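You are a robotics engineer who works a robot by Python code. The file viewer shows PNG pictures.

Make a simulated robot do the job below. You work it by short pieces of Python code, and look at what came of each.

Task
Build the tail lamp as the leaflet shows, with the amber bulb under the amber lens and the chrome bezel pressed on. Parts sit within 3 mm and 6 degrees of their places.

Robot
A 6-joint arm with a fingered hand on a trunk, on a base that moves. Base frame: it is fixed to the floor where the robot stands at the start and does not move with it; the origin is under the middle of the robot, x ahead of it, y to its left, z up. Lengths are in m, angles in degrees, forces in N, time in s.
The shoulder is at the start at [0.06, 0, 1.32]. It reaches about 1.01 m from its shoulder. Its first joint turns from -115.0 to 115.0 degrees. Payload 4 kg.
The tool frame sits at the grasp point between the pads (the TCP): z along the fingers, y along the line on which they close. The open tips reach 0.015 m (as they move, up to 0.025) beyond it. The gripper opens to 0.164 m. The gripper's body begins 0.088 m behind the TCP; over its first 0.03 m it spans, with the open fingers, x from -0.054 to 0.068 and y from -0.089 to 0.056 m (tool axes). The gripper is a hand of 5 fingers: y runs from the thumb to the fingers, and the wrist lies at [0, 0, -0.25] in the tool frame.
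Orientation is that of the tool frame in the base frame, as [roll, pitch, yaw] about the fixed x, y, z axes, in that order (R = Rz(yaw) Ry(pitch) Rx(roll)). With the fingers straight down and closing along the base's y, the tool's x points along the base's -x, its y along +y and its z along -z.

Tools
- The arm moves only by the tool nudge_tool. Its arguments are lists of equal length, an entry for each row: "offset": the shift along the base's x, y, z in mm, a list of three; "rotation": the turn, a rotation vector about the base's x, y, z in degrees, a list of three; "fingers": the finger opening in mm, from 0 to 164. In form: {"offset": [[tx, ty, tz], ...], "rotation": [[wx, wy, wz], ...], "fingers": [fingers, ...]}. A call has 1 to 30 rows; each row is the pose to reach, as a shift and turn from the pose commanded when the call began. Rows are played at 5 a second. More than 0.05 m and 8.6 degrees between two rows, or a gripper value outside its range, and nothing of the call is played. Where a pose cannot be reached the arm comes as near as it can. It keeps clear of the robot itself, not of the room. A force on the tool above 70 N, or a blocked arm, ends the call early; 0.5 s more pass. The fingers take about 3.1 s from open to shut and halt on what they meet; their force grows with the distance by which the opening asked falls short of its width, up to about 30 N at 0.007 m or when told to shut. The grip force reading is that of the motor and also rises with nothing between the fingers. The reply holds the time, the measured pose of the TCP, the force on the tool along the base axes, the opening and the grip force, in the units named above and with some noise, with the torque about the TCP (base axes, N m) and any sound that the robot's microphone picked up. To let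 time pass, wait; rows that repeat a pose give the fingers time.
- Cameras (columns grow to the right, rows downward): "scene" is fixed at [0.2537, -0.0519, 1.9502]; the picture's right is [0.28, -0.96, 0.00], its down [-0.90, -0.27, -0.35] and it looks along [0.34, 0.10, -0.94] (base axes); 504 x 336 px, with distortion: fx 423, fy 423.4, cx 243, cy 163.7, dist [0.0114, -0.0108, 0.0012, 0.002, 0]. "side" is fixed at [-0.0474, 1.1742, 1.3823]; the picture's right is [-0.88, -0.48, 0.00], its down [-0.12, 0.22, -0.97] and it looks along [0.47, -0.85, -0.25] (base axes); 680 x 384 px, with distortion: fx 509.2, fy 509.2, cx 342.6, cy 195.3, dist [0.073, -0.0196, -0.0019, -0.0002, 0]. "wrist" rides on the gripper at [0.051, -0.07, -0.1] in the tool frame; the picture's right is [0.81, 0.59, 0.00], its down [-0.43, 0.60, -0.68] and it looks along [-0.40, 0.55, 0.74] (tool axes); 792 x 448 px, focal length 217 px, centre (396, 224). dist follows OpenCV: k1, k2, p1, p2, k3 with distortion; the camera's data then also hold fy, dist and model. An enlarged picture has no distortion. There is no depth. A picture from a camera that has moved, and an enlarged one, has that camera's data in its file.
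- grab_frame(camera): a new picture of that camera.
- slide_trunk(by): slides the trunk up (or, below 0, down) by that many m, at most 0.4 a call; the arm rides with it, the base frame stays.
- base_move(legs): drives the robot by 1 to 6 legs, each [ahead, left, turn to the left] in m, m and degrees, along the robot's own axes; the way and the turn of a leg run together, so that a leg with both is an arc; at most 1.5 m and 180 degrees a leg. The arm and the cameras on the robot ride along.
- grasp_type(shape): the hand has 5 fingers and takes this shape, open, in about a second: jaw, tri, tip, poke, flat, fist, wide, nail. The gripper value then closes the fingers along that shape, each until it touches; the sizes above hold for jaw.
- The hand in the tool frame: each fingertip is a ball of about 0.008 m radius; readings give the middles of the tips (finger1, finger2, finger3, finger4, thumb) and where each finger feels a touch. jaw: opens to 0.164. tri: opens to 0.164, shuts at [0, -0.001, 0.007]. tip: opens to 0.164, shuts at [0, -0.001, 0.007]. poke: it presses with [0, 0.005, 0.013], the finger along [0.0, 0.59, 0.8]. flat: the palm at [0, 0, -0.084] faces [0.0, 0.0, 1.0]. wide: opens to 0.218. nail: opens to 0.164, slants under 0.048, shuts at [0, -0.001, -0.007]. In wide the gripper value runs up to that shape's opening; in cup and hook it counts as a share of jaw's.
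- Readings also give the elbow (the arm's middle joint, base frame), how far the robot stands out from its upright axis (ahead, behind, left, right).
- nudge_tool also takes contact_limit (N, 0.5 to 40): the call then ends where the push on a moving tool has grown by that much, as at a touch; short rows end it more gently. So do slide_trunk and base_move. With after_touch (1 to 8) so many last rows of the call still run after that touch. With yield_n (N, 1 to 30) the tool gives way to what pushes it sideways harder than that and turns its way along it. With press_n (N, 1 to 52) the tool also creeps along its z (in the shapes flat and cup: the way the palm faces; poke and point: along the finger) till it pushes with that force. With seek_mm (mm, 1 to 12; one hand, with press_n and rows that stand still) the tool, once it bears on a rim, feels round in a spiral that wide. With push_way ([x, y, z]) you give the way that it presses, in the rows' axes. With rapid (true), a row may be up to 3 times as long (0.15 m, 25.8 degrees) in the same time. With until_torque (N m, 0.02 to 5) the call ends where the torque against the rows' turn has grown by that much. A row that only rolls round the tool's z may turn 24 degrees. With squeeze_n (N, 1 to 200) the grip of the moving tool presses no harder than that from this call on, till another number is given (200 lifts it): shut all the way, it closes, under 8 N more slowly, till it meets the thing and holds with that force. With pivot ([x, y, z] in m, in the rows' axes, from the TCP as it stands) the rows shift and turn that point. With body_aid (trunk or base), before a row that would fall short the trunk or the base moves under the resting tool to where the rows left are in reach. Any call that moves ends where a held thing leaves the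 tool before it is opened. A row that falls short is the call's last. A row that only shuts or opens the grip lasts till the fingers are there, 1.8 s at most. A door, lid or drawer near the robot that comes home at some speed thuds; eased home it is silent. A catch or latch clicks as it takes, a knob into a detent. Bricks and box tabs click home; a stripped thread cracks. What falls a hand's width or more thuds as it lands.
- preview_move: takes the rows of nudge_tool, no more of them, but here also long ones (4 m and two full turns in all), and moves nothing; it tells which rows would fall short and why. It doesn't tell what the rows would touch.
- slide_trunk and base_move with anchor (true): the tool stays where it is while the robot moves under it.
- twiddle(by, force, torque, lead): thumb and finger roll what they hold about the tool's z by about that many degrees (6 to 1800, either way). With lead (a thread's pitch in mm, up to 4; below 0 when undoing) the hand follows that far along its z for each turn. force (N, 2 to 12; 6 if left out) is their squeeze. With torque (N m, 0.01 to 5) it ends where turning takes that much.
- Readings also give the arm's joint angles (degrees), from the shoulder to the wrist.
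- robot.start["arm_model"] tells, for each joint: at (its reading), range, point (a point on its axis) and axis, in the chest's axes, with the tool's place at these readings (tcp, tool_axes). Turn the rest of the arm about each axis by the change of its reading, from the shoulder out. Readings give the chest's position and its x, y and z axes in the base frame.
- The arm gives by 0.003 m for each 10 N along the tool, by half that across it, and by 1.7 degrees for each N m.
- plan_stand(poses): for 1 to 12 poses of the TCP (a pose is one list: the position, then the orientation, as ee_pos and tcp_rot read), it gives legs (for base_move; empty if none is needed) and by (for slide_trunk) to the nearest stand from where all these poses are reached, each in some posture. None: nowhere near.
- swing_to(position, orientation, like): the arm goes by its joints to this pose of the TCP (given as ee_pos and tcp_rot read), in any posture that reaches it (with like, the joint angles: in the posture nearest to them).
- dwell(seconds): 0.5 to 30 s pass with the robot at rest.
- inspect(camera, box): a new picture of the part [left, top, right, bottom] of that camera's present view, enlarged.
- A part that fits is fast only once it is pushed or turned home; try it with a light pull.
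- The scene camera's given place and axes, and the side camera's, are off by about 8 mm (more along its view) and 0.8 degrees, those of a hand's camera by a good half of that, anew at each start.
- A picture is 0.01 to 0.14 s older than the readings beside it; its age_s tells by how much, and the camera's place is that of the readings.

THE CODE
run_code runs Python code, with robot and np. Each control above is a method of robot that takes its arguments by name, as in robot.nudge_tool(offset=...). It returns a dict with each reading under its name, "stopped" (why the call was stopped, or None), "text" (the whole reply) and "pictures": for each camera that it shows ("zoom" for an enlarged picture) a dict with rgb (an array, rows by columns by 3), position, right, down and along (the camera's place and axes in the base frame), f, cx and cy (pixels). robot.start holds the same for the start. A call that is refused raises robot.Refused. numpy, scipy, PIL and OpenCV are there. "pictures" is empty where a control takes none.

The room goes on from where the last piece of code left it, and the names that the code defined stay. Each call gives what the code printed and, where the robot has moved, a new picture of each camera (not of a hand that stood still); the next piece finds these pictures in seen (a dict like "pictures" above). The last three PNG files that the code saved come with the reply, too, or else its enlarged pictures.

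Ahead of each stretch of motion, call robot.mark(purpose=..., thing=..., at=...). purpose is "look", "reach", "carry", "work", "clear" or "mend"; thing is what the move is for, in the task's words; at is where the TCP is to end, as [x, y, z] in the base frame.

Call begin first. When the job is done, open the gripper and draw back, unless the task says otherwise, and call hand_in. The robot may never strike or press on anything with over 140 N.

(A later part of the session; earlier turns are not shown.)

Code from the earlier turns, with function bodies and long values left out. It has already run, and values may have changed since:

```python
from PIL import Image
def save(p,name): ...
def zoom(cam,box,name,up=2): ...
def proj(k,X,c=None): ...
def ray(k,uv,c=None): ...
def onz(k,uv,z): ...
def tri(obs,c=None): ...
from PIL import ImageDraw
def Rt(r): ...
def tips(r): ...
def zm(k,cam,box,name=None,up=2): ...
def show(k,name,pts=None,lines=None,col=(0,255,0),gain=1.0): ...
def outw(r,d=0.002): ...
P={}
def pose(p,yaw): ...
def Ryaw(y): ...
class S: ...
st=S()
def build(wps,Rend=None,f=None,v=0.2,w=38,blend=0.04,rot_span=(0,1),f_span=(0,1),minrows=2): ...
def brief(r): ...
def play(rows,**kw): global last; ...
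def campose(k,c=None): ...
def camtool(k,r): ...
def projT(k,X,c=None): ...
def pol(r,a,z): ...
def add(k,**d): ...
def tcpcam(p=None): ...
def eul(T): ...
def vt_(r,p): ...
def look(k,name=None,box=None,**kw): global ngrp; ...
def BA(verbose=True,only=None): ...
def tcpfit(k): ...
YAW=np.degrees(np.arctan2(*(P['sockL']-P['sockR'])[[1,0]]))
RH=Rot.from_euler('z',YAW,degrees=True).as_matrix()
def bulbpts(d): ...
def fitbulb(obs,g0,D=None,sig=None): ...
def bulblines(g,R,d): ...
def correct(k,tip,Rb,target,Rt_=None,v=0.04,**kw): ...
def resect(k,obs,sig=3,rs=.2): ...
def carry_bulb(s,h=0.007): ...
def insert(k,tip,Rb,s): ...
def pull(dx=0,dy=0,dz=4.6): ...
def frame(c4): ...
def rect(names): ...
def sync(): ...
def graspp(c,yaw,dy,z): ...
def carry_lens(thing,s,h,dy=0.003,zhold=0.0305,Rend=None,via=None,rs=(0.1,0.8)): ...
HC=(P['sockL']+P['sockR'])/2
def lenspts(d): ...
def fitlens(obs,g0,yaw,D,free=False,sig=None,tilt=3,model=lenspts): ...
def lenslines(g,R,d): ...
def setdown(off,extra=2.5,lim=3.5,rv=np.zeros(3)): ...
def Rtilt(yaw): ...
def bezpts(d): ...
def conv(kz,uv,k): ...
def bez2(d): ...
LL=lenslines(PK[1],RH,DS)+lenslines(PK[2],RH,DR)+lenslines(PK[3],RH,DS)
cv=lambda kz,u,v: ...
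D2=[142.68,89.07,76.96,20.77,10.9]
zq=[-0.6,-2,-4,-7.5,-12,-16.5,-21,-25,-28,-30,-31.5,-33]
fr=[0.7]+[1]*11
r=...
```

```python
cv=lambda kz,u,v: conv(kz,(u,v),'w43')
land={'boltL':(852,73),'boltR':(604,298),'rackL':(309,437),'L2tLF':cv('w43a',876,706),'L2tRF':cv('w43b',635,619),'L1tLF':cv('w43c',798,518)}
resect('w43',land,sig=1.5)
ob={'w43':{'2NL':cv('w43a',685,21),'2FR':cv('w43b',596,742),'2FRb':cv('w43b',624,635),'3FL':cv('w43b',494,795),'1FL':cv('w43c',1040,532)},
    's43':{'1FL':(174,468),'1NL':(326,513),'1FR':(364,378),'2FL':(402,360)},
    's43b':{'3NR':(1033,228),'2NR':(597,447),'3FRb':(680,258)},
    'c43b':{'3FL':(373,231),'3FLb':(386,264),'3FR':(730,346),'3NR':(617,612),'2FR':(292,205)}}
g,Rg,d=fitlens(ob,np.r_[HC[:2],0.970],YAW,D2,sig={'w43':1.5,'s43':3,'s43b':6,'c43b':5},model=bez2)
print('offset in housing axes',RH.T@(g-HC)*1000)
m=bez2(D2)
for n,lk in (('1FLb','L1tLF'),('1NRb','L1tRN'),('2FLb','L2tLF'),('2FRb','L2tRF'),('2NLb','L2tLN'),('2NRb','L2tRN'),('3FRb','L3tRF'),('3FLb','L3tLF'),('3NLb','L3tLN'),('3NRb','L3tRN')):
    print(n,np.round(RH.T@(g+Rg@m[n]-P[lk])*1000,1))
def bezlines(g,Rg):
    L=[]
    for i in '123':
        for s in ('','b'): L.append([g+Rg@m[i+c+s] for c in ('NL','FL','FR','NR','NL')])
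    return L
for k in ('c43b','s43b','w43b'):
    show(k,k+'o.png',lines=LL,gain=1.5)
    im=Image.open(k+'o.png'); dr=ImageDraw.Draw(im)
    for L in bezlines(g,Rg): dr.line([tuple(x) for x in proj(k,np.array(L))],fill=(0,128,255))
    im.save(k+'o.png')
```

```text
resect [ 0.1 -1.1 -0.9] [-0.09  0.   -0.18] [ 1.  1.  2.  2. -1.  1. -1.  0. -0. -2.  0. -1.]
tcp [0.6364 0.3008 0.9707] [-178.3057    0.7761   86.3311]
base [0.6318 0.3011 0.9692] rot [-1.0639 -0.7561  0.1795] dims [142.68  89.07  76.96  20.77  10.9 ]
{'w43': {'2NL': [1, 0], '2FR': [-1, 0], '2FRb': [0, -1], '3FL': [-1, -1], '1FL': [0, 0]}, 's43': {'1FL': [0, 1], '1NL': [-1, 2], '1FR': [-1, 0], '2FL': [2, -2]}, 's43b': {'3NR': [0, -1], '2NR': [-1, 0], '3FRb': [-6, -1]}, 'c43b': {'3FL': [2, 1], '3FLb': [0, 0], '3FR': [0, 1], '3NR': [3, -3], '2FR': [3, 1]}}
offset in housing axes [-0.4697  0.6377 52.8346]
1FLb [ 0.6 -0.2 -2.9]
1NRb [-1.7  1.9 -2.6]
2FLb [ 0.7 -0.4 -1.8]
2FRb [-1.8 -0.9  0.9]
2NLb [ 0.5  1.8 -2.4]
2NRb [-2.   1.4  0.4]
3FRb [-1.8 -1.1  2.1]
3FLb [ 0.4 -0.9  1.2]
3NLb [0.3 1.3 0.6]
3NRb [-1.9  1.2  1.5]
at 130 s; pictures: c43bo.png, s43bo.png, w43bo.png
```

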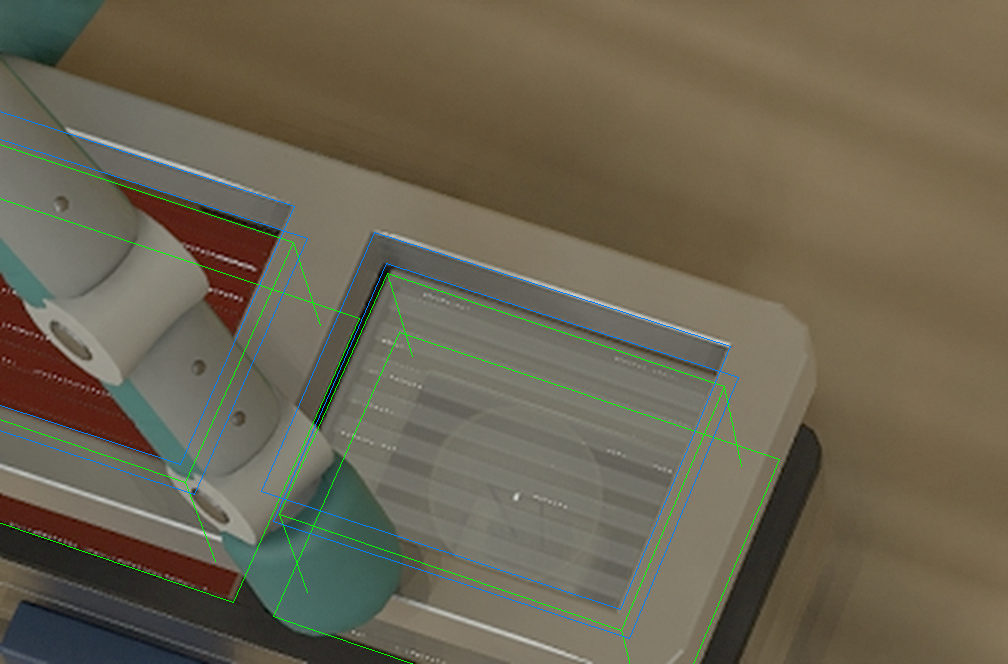

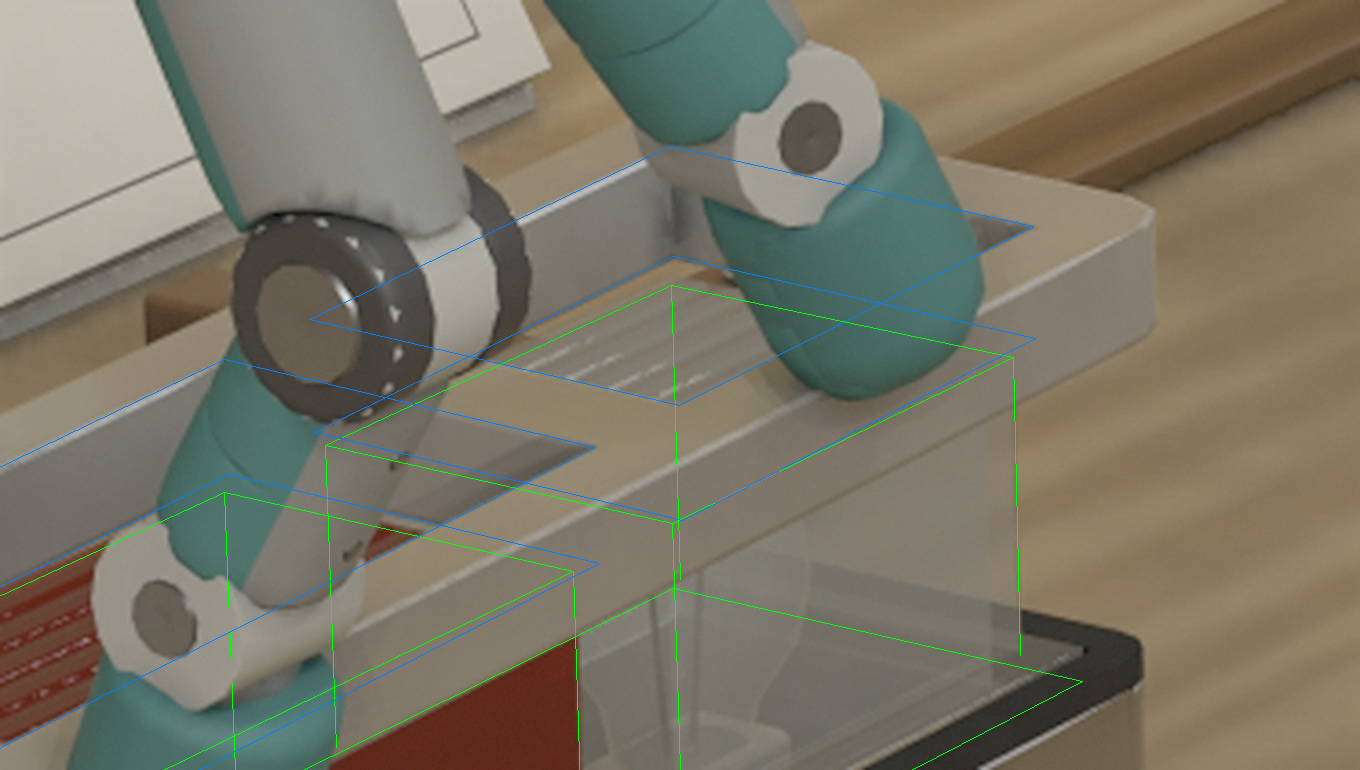

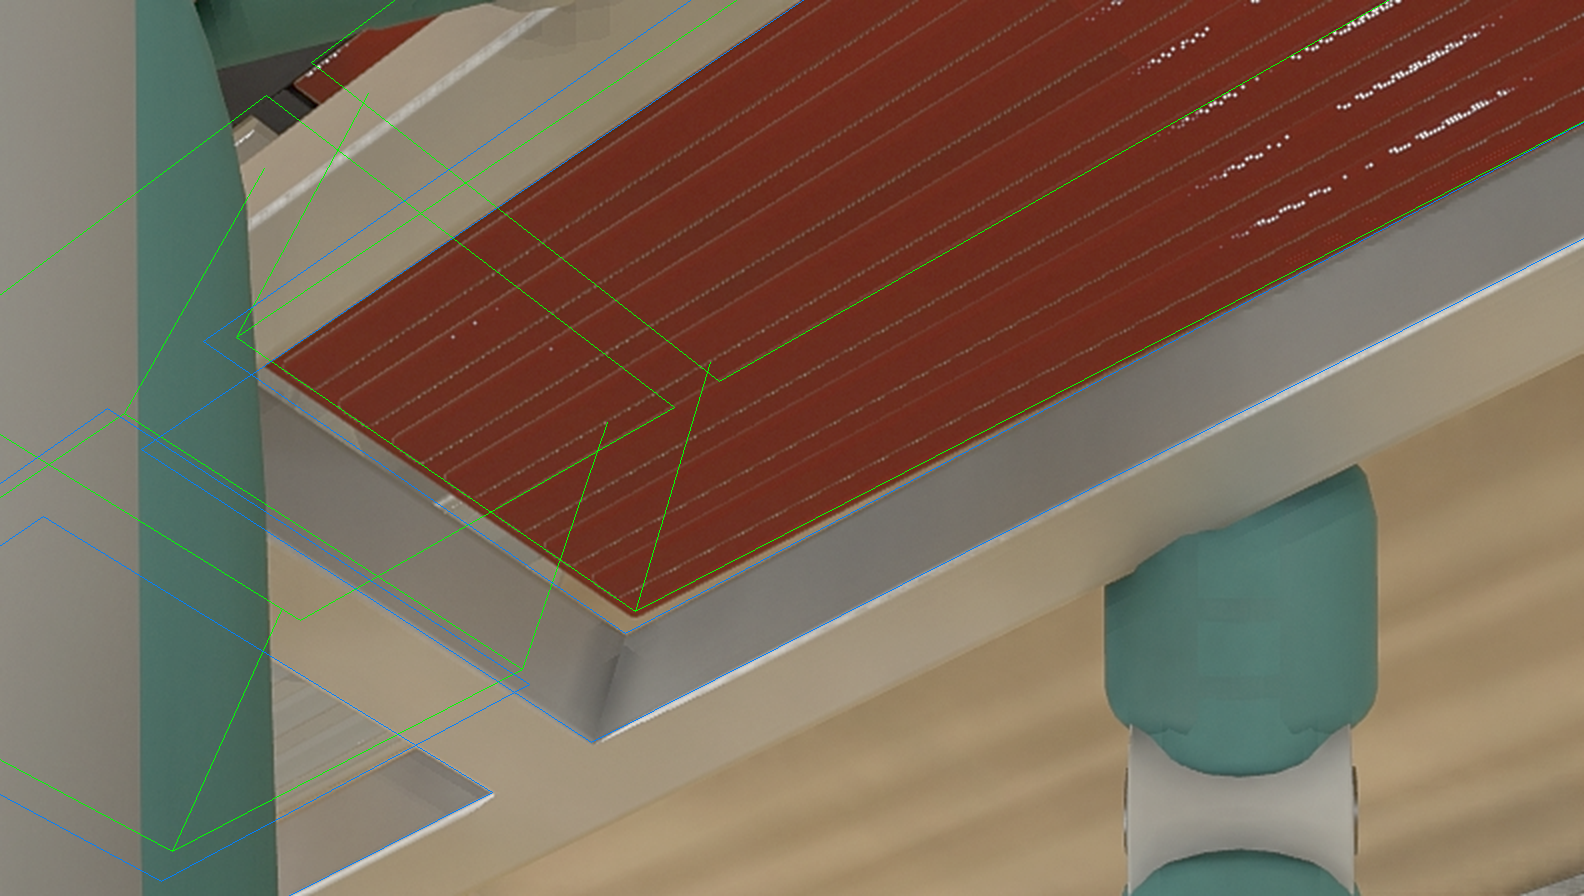

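```python
zq=[0.4,0.4,-0.6,-2,-4,-7.5,-12,-16.5,-21,-24.5,-27,-29,-31]
fr=[0.55]+[1]*12
r=play(dict(offset=[[1.15*a,0.4*a,z] for a,z in zip(fr,zq)],rotation=[[0,0,0]]*len(zq),fingers=[st.f]*len(zq)),contact_limit=4.5)
look('w44','w44.png',gain=1.2)
zm('s44','side',[200,230,330,304],'s44.png')
zm('c44','scene',[168,120,222,156]); show('c44','c44.png',gain=1.5)
```

```text
{'stopped': "stopped in row 13: the force on the tool changed by as much as was asked; the commanded pose now lies on the row's line, as far along as the tool got", 't': 133.4, 'ee_pos': [0.6395, 0.3003, 0.9426], 'tcp_rot': [-178.0, -0.1, 86.4], 'wrist_force': [-1.8, -0.8, -2.7], 'ft_torque': [0.11, -0.03, 0.04], 'width': 0.0614, 'grasp_force': 25.1, 'fingertips': [[0.1033, -0.0343, -0.0031], [0.0216, 0.0297, 0.0057], [-0.0217, 0.0299, 0.0058], [-0.1028, -0.0342, -0.0047], [0.0001, -0.0386, 0.0061]], 'touch': [[0.1014, -0.0317, -0.001], [0.0217, 0.026, 0.006], [-0.0227, 0.0252, 0.0062], [-0.1016, -0.0332, -0.0009], [-0.0003, -0.0346, 0.0062]], 'joint angles': [-34.2, 48.7, 0.0, 100.9, 2.6, 31.7, 35.5], "joints allow a turn about the tool's z of": [130.0, -210.0], 'heard': 'snap', 'stopped in row 13': "the force on the tool changed by as much as was asked; the commanded pose now lies on the row's line, as far along as the tool got"}
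at 133 s; pictures: scene, wrist, side, w44.png, s44.png, c44.png
```

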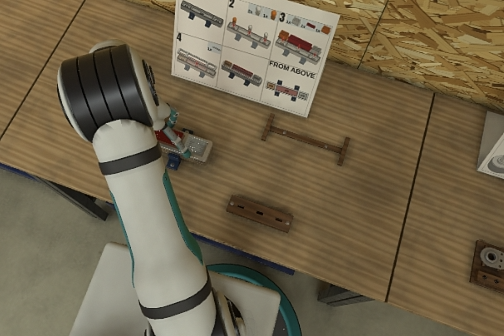

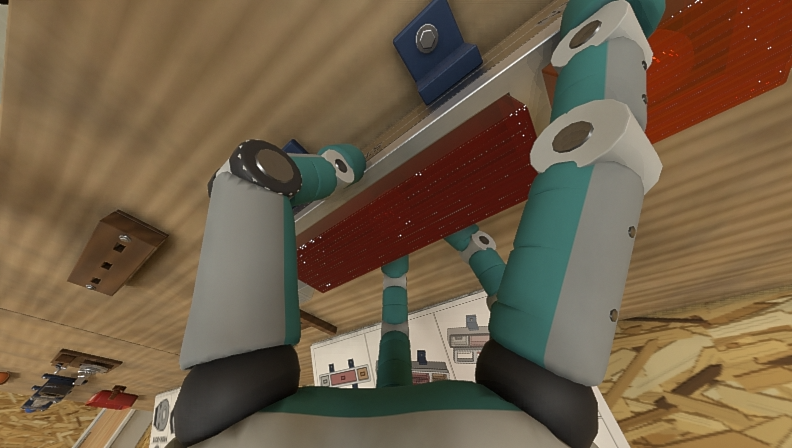

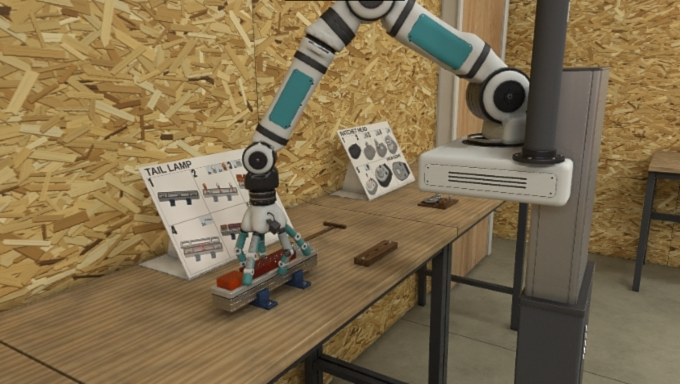

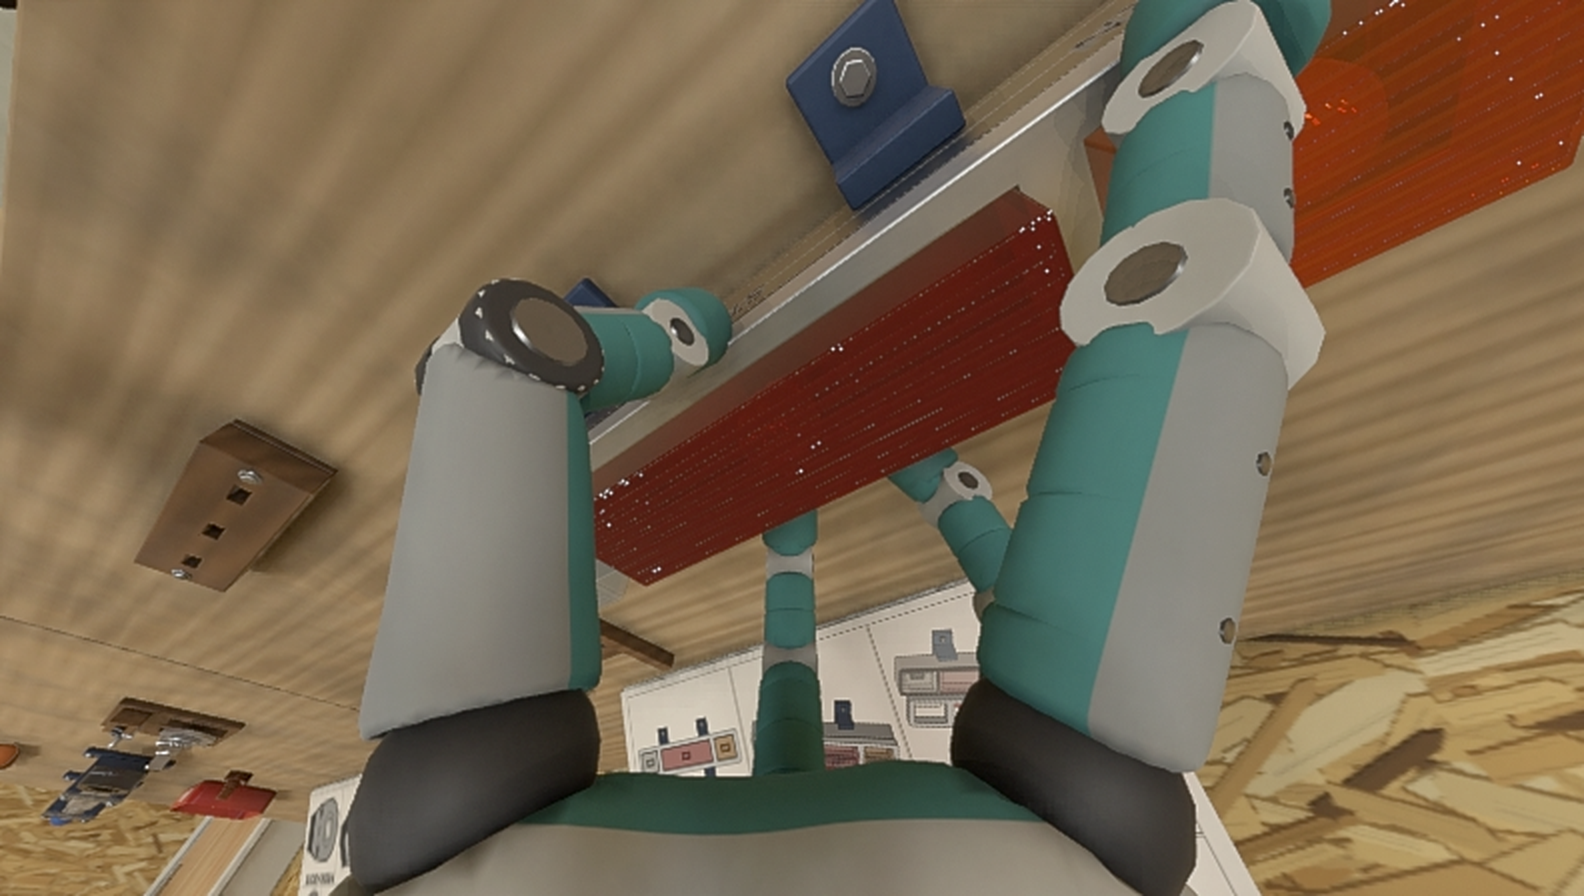

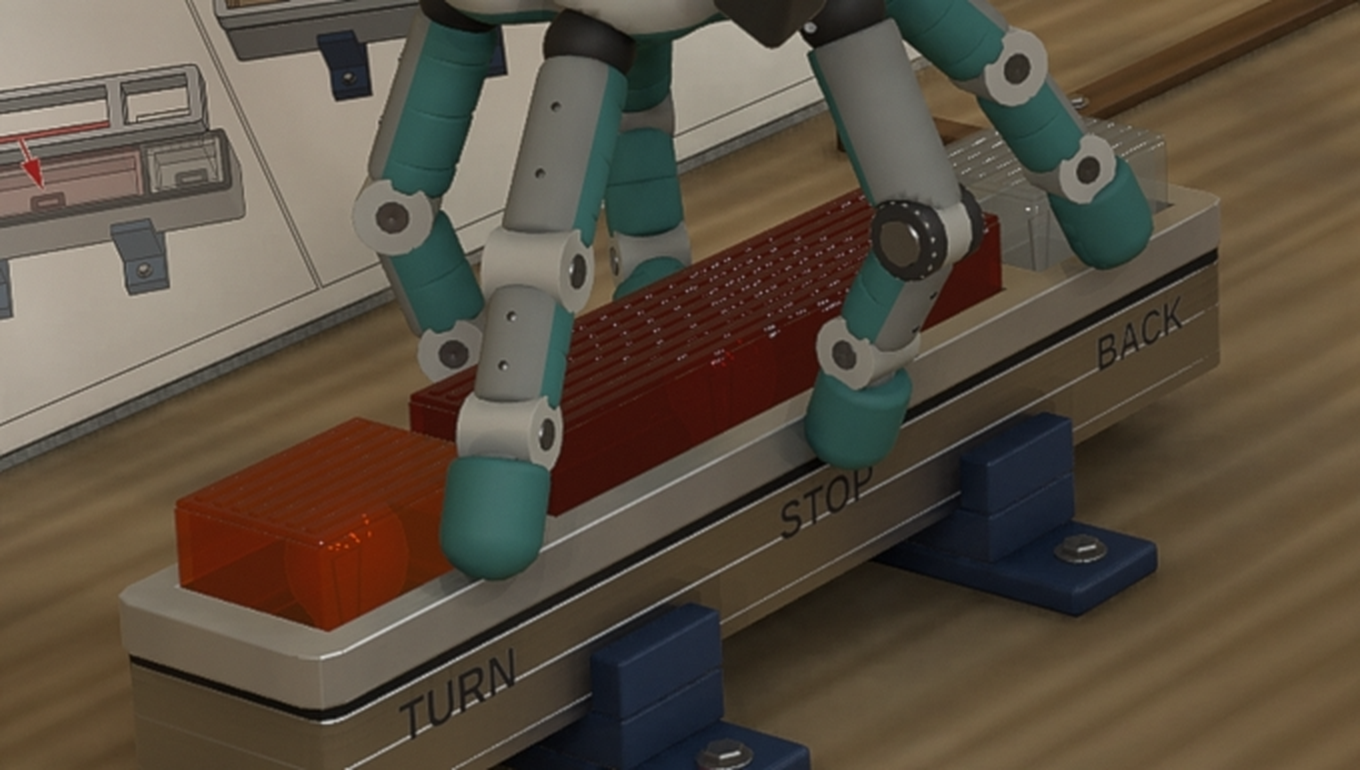

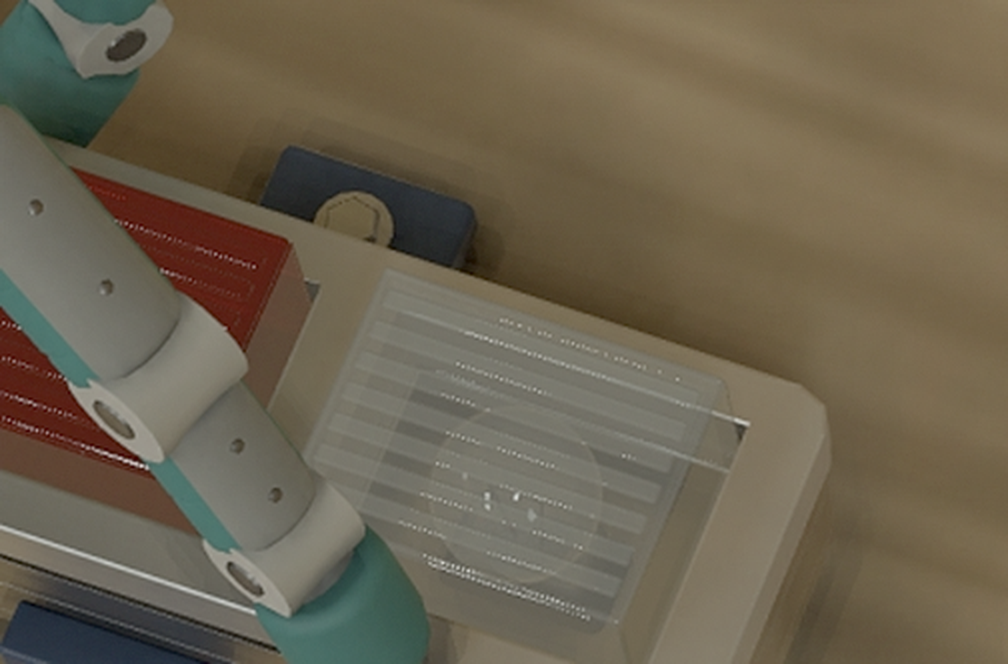

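```python
zm('s44a','side',[205,270,255,298]); zm('s44b','side',[275,240,325,268])
g0=np.r_[HC[:2],0.941]
for k in ('s44a','s44b'):
    show(k,k+'o.png',gain=1.4)
    im=Image.open(k+'o.png'); dr=ImageDraw.Draw(im)
    for i in '123': dr.line([tuple(x) for x in proj(k,np.array([g0+RH@m[i+c] for c in ('NL','FL','FR','NR','NL')]))],fill=(0,128,255))
    im.save(k+'o.png')
look('w44a','w44a.png',box=[400,40,620,165],gain=1.3)
```

```text
at 133 s; pictures: s44ao.png, s44bo.png, w44a.png
```

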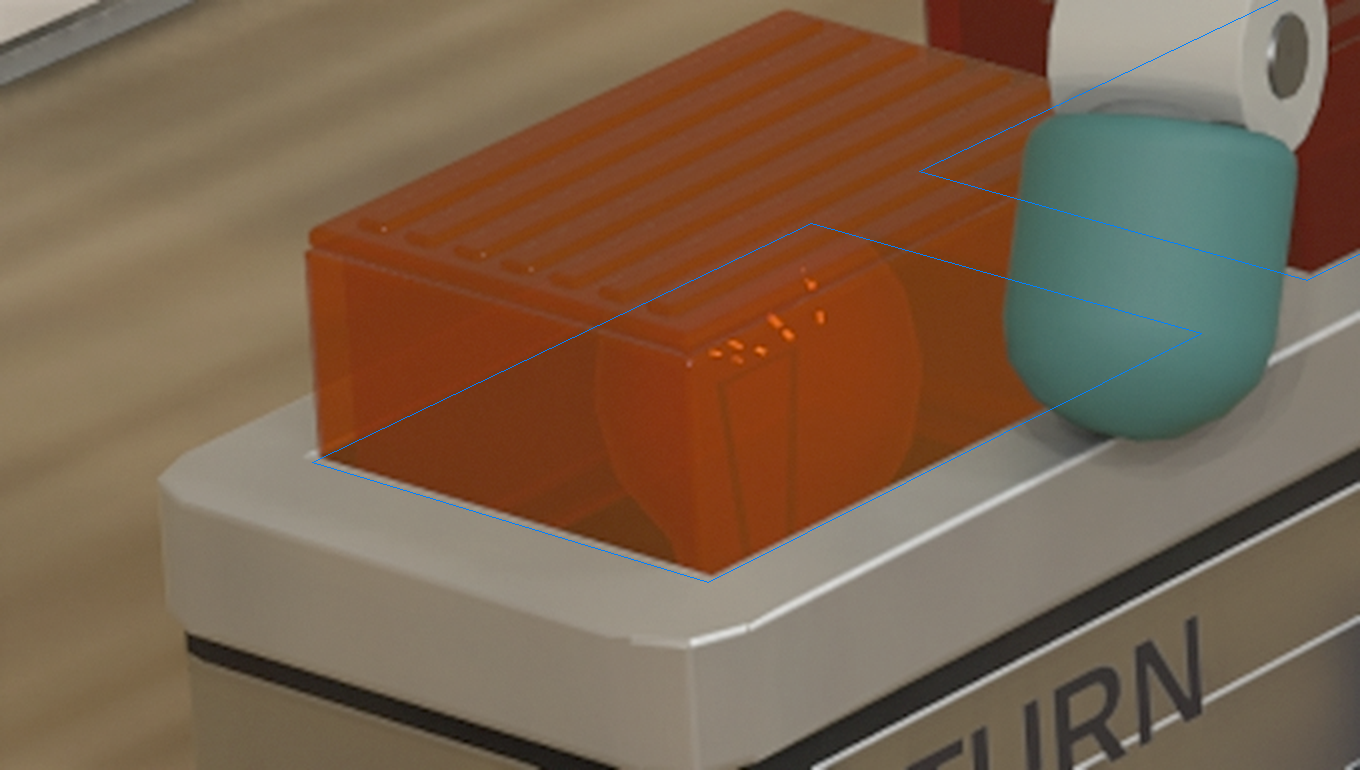

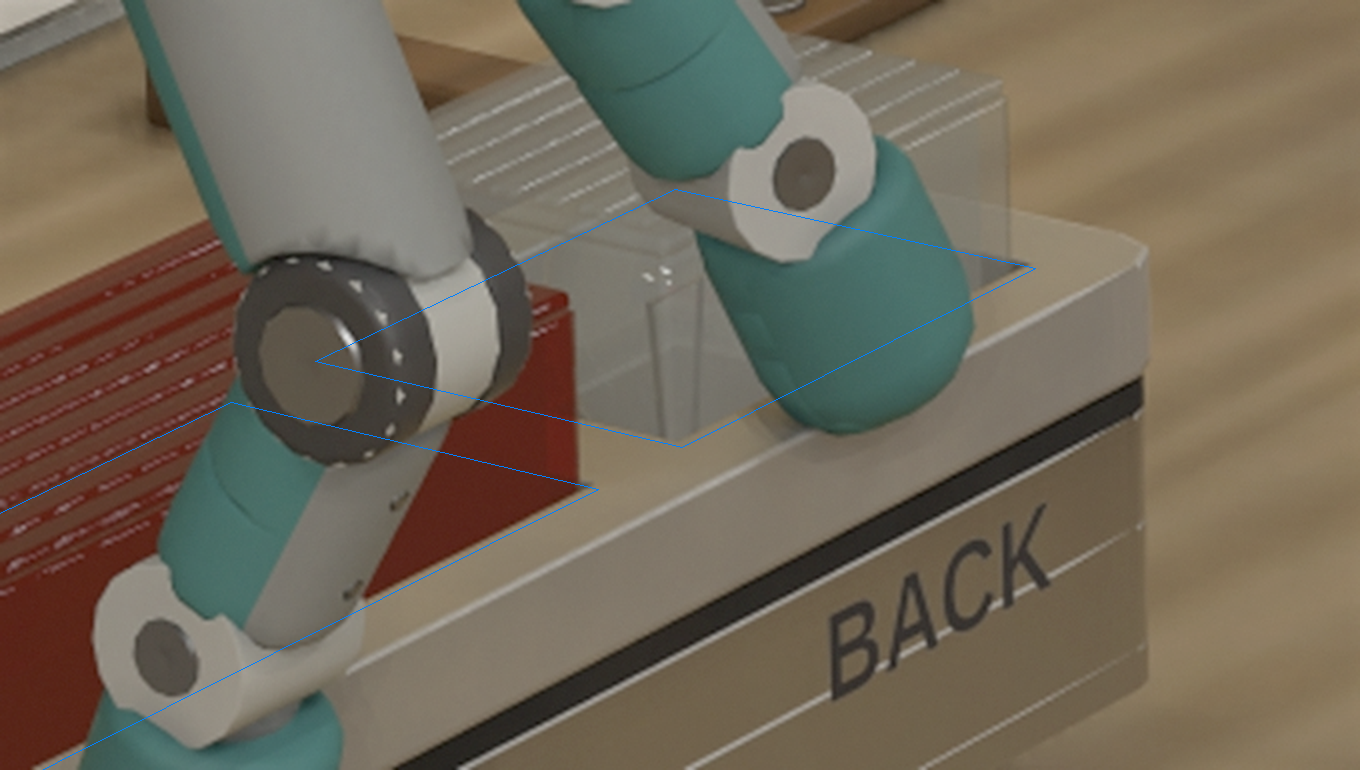

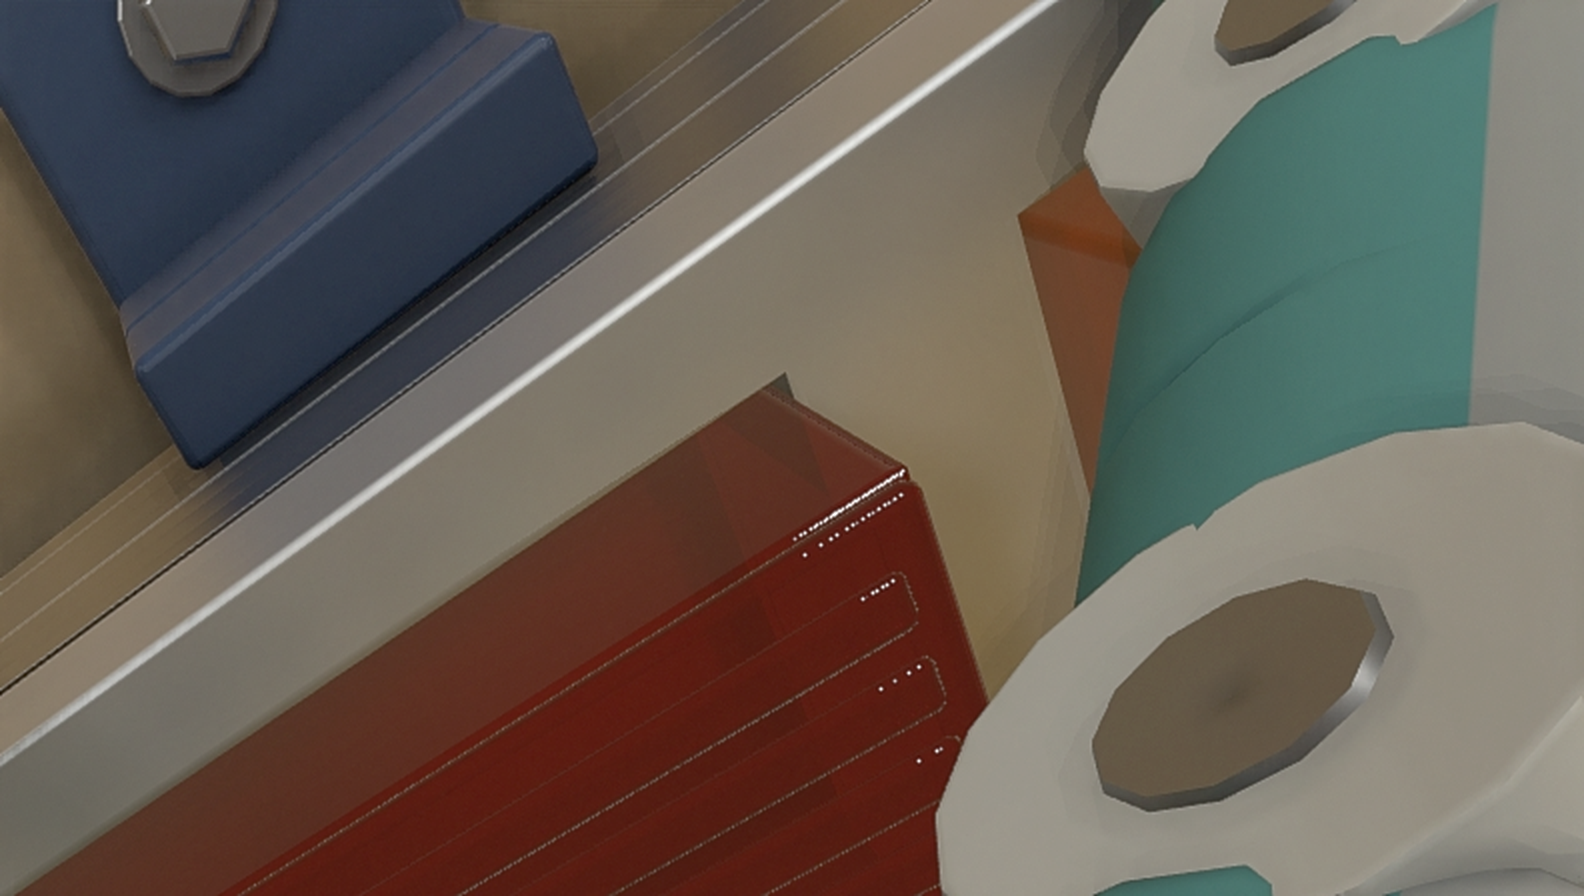

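```python
robot.mark(purpose='work',thing='chrome bezel',at=[float(st.p[0]),float(st.p[1]),0.941])
zq=[-2,-4.5,-7,-8,-8,-8]
r=play(dict(offset=[[-0.3,0,z] for z in zq],rotation=[[0,0,0]]*len(zq),fingers=[st.f]*len(zq)),contact_limit=22)
zm('s45','side',[200,230,330,304],'s45.png')
```

```text
{'stopped': None, 't': 134.7, 'ee_pos': [0.6388, 0.3005, 0.942], 'tcp_rot': [-178.0, -0.1, 86.5], 'wrist_force': [-3.5, -2.4, 16.6], 'mean force': [-3.62, -2.58, 16.22], 'ft_torque': [0.07, 0.17, 0.1], 'width': 0.062, 'grasp_force': 24.9, 'fingertips': [[0.1033, -0.0343, -0.0031], [0.0222, 0.0292, 0.007], [-0.0223, 0.0285, 0.0057], [-0.1026, -0.0354, -0.004], [0.0001, -0.0386, 0.0061]], 'touch': [[0.1021, -0.0324, -0.0012], [0.0229, 0.0239, 0.0066], [-0.0232, 0.0239, 0.006], [-0.1028, -0.0331, -0.0003], [-0.0003, -0.0357, 0.0071]], 'joint angles': [-34.2, 49.2, 0.0, 100.3, 2.8, 32.0, 35.2], "joints allow a turn about the tool's z of": [130.0, -210.0]}
at 135 s; pictures: scene, wrist, side, s45.png
```

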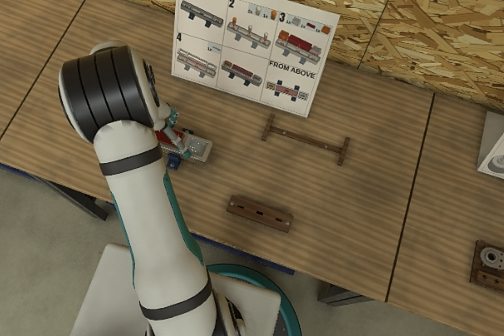

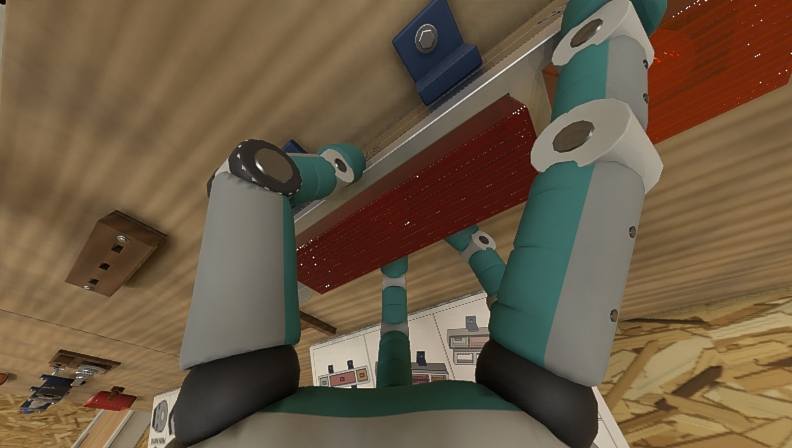

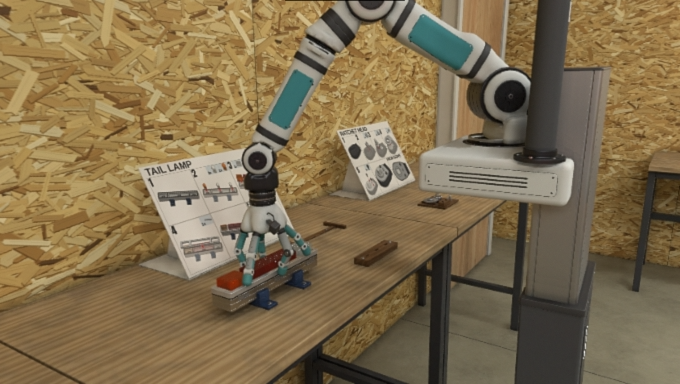

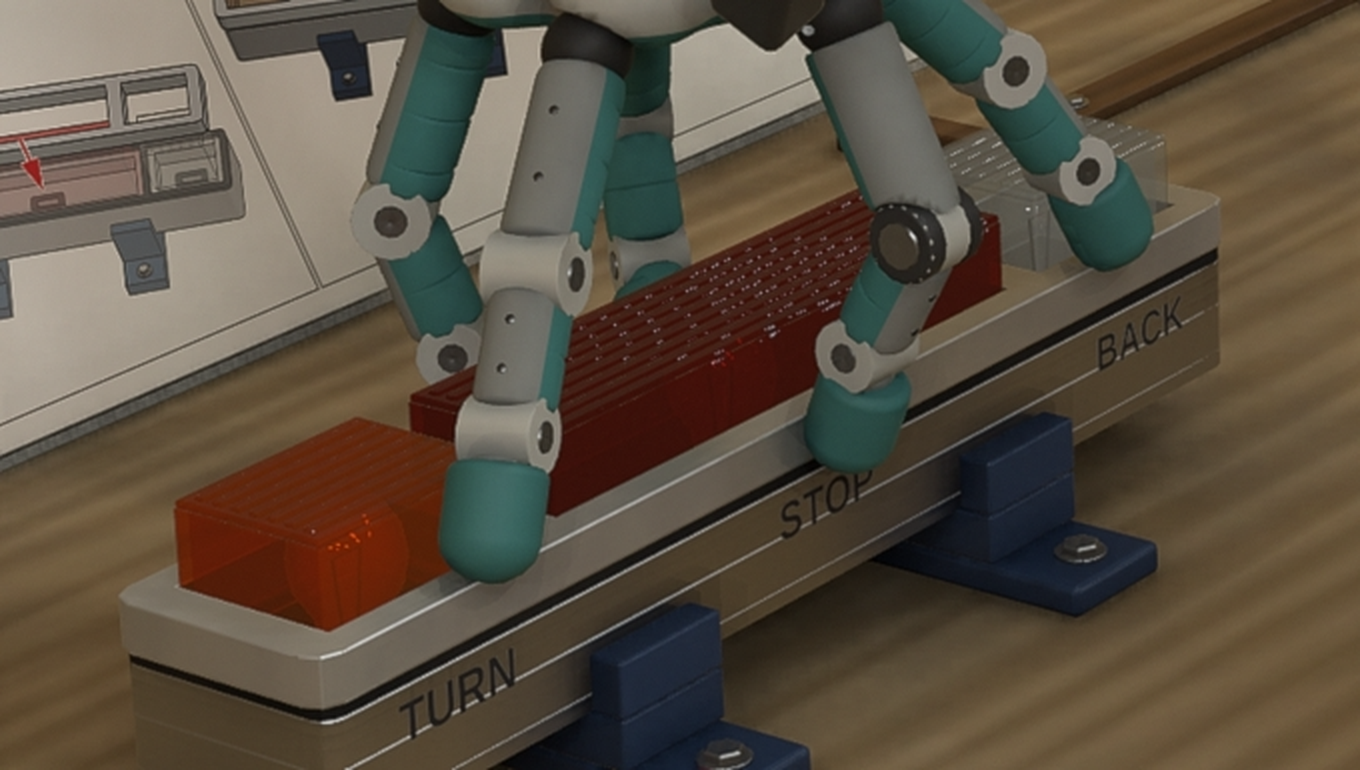

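```python
zq=[4,7.5,9.3,9.3,9.3,9.3]
r=play(dict(offset=[[-0.3,0,z] for z in zq],rotation=[[0,0,0]]*len(zq),fingers=[st.f]*len(zq)))
zm('s46','side',[200,230,330,304],'s46.png')
```

```text
{'stopped': None, 't': 136.0, 'ee_pos': [0.6393, 0.301, 0.9434], 'tcp_rot': [-178.1, -0.1, 86.5], 'wrist_force': [-0.9, -2.8, -5.2], 'mean force': [0.15, -2.17, -4.86], 'ft_torque': [0.08, -0.09, 0.11], 'width': 0.0619, 'grasp_force': 24.8, 'fingertips': [[0.1033, -0.0343, -0.0031], [0.0223, 0.03, 0.0064], [-0.0236, 0.0297, 0.0064], [-0.1028, -0.0343, -0.004], [0.0001, -0.0386, 0.0061]], 'touch': [[0.1011, -0.0317, -0.0008], [0.0219, 0.0255, 0.006], [-0.0233, 0.0255, 0.0058], [-0.1024, -0.0333, 0.0001], [0.0008, -0.0339, 0.0058]], 'joint angles': [-34.3, 48.6, 0.0, 101.0, 2.5, 31.6, 35.7], "joints allow a turn about the tool's z of": [130.0, -210.0]}
at 136 s; pictures: scene, wrist, side, s46.png
```

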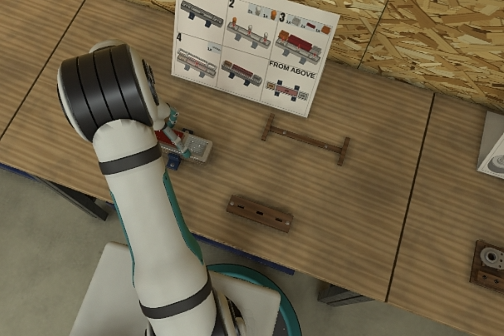

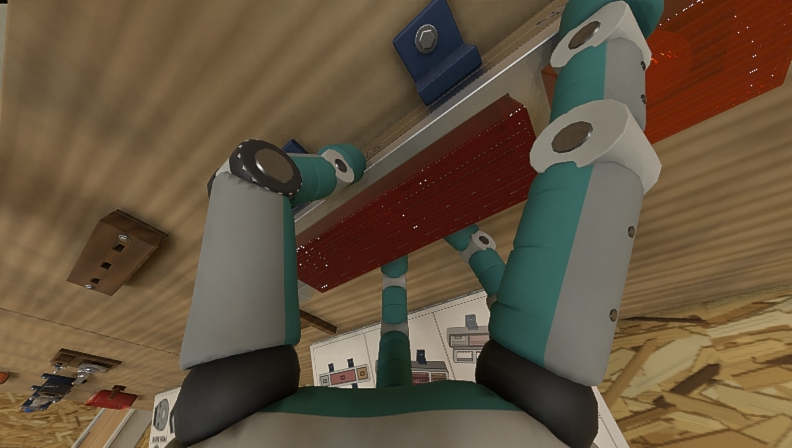

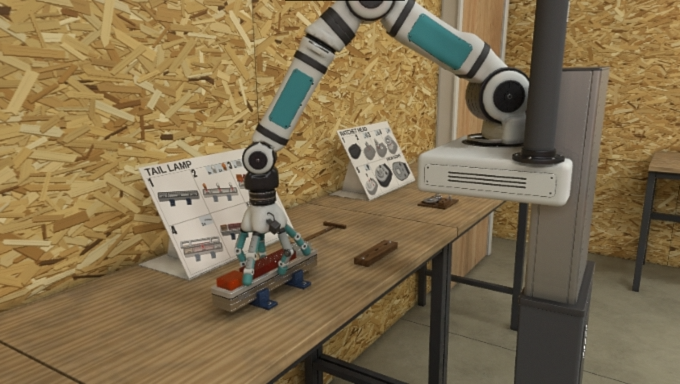

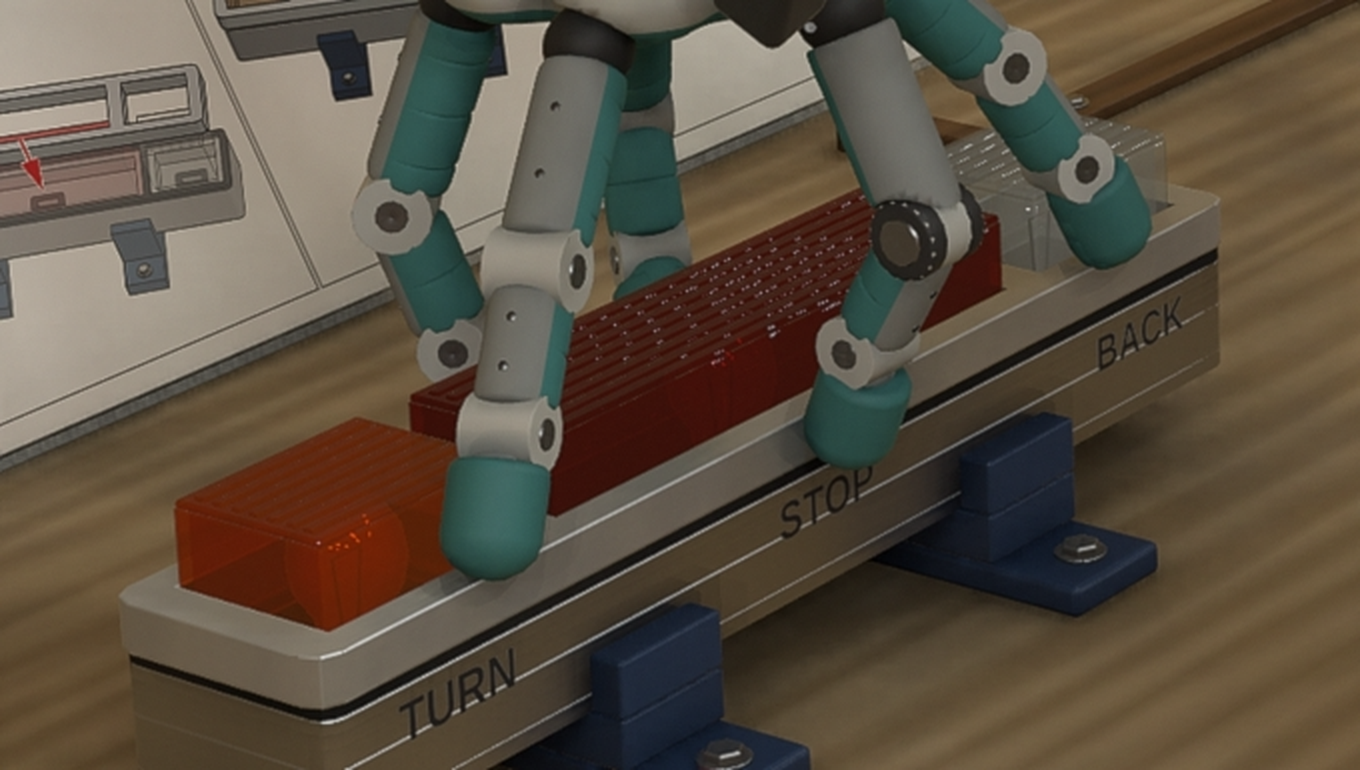

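```python
end=st.p+np.array([-0.06,-0.02,0.15])
robot.mark(purpose='clear',thing='chrome bezel',at=[float(x) for x in end])
pre=dict(offset=[[0,0,-0.8],[0,0,-0.8],[0,0,-0.5],[0,0,0]],rotation=[[0,0,0]]*4,fingers=[64,73,82,90])
f0=st.f; st.f=90
rows=build([st.p+[0,0,0.06],end],f=105,v=0.16,blend=0.03,f_span=(0,0.6)); st.f=f0
rows={k:pre[k]+rows[k] for k in rows}
r=play(rows)
look('w47','w47.png',gain=1.2)
zm('s47','side',[200,235,330,309],'s47.png')
```

```text
{'stopped': None, 't': 140.8, 'ee_pos': [0.5775, 0.2808, 1.0951], 'tcp_rot': [-178.2, 0.4, 86.5], 'wrist_force': [0.8, -0.1, -0.1], 'ft_torque': [0.04, -0.03, 0.01], 'width': 0.104, 'grasp_force': 0.0, 'fingertips': [[0.1116, -0.0369, -0.0111], [0.035, 0.0488, 0.006], [-0.0353, 0.0488, 0.0058], [-0.1131, -0.0359, -0.0102], [0.0004, -0.0593, 0.0056]], 'joint angles': [-36.8, 23.5, 0.0, 116.0, 1.3, 42.0, 39.2], "joints allow a turn about the tool's z of": [130.0, -210.0]}
at 141 s; pictures: scene, wrist, side, w47.png, s47.png
```

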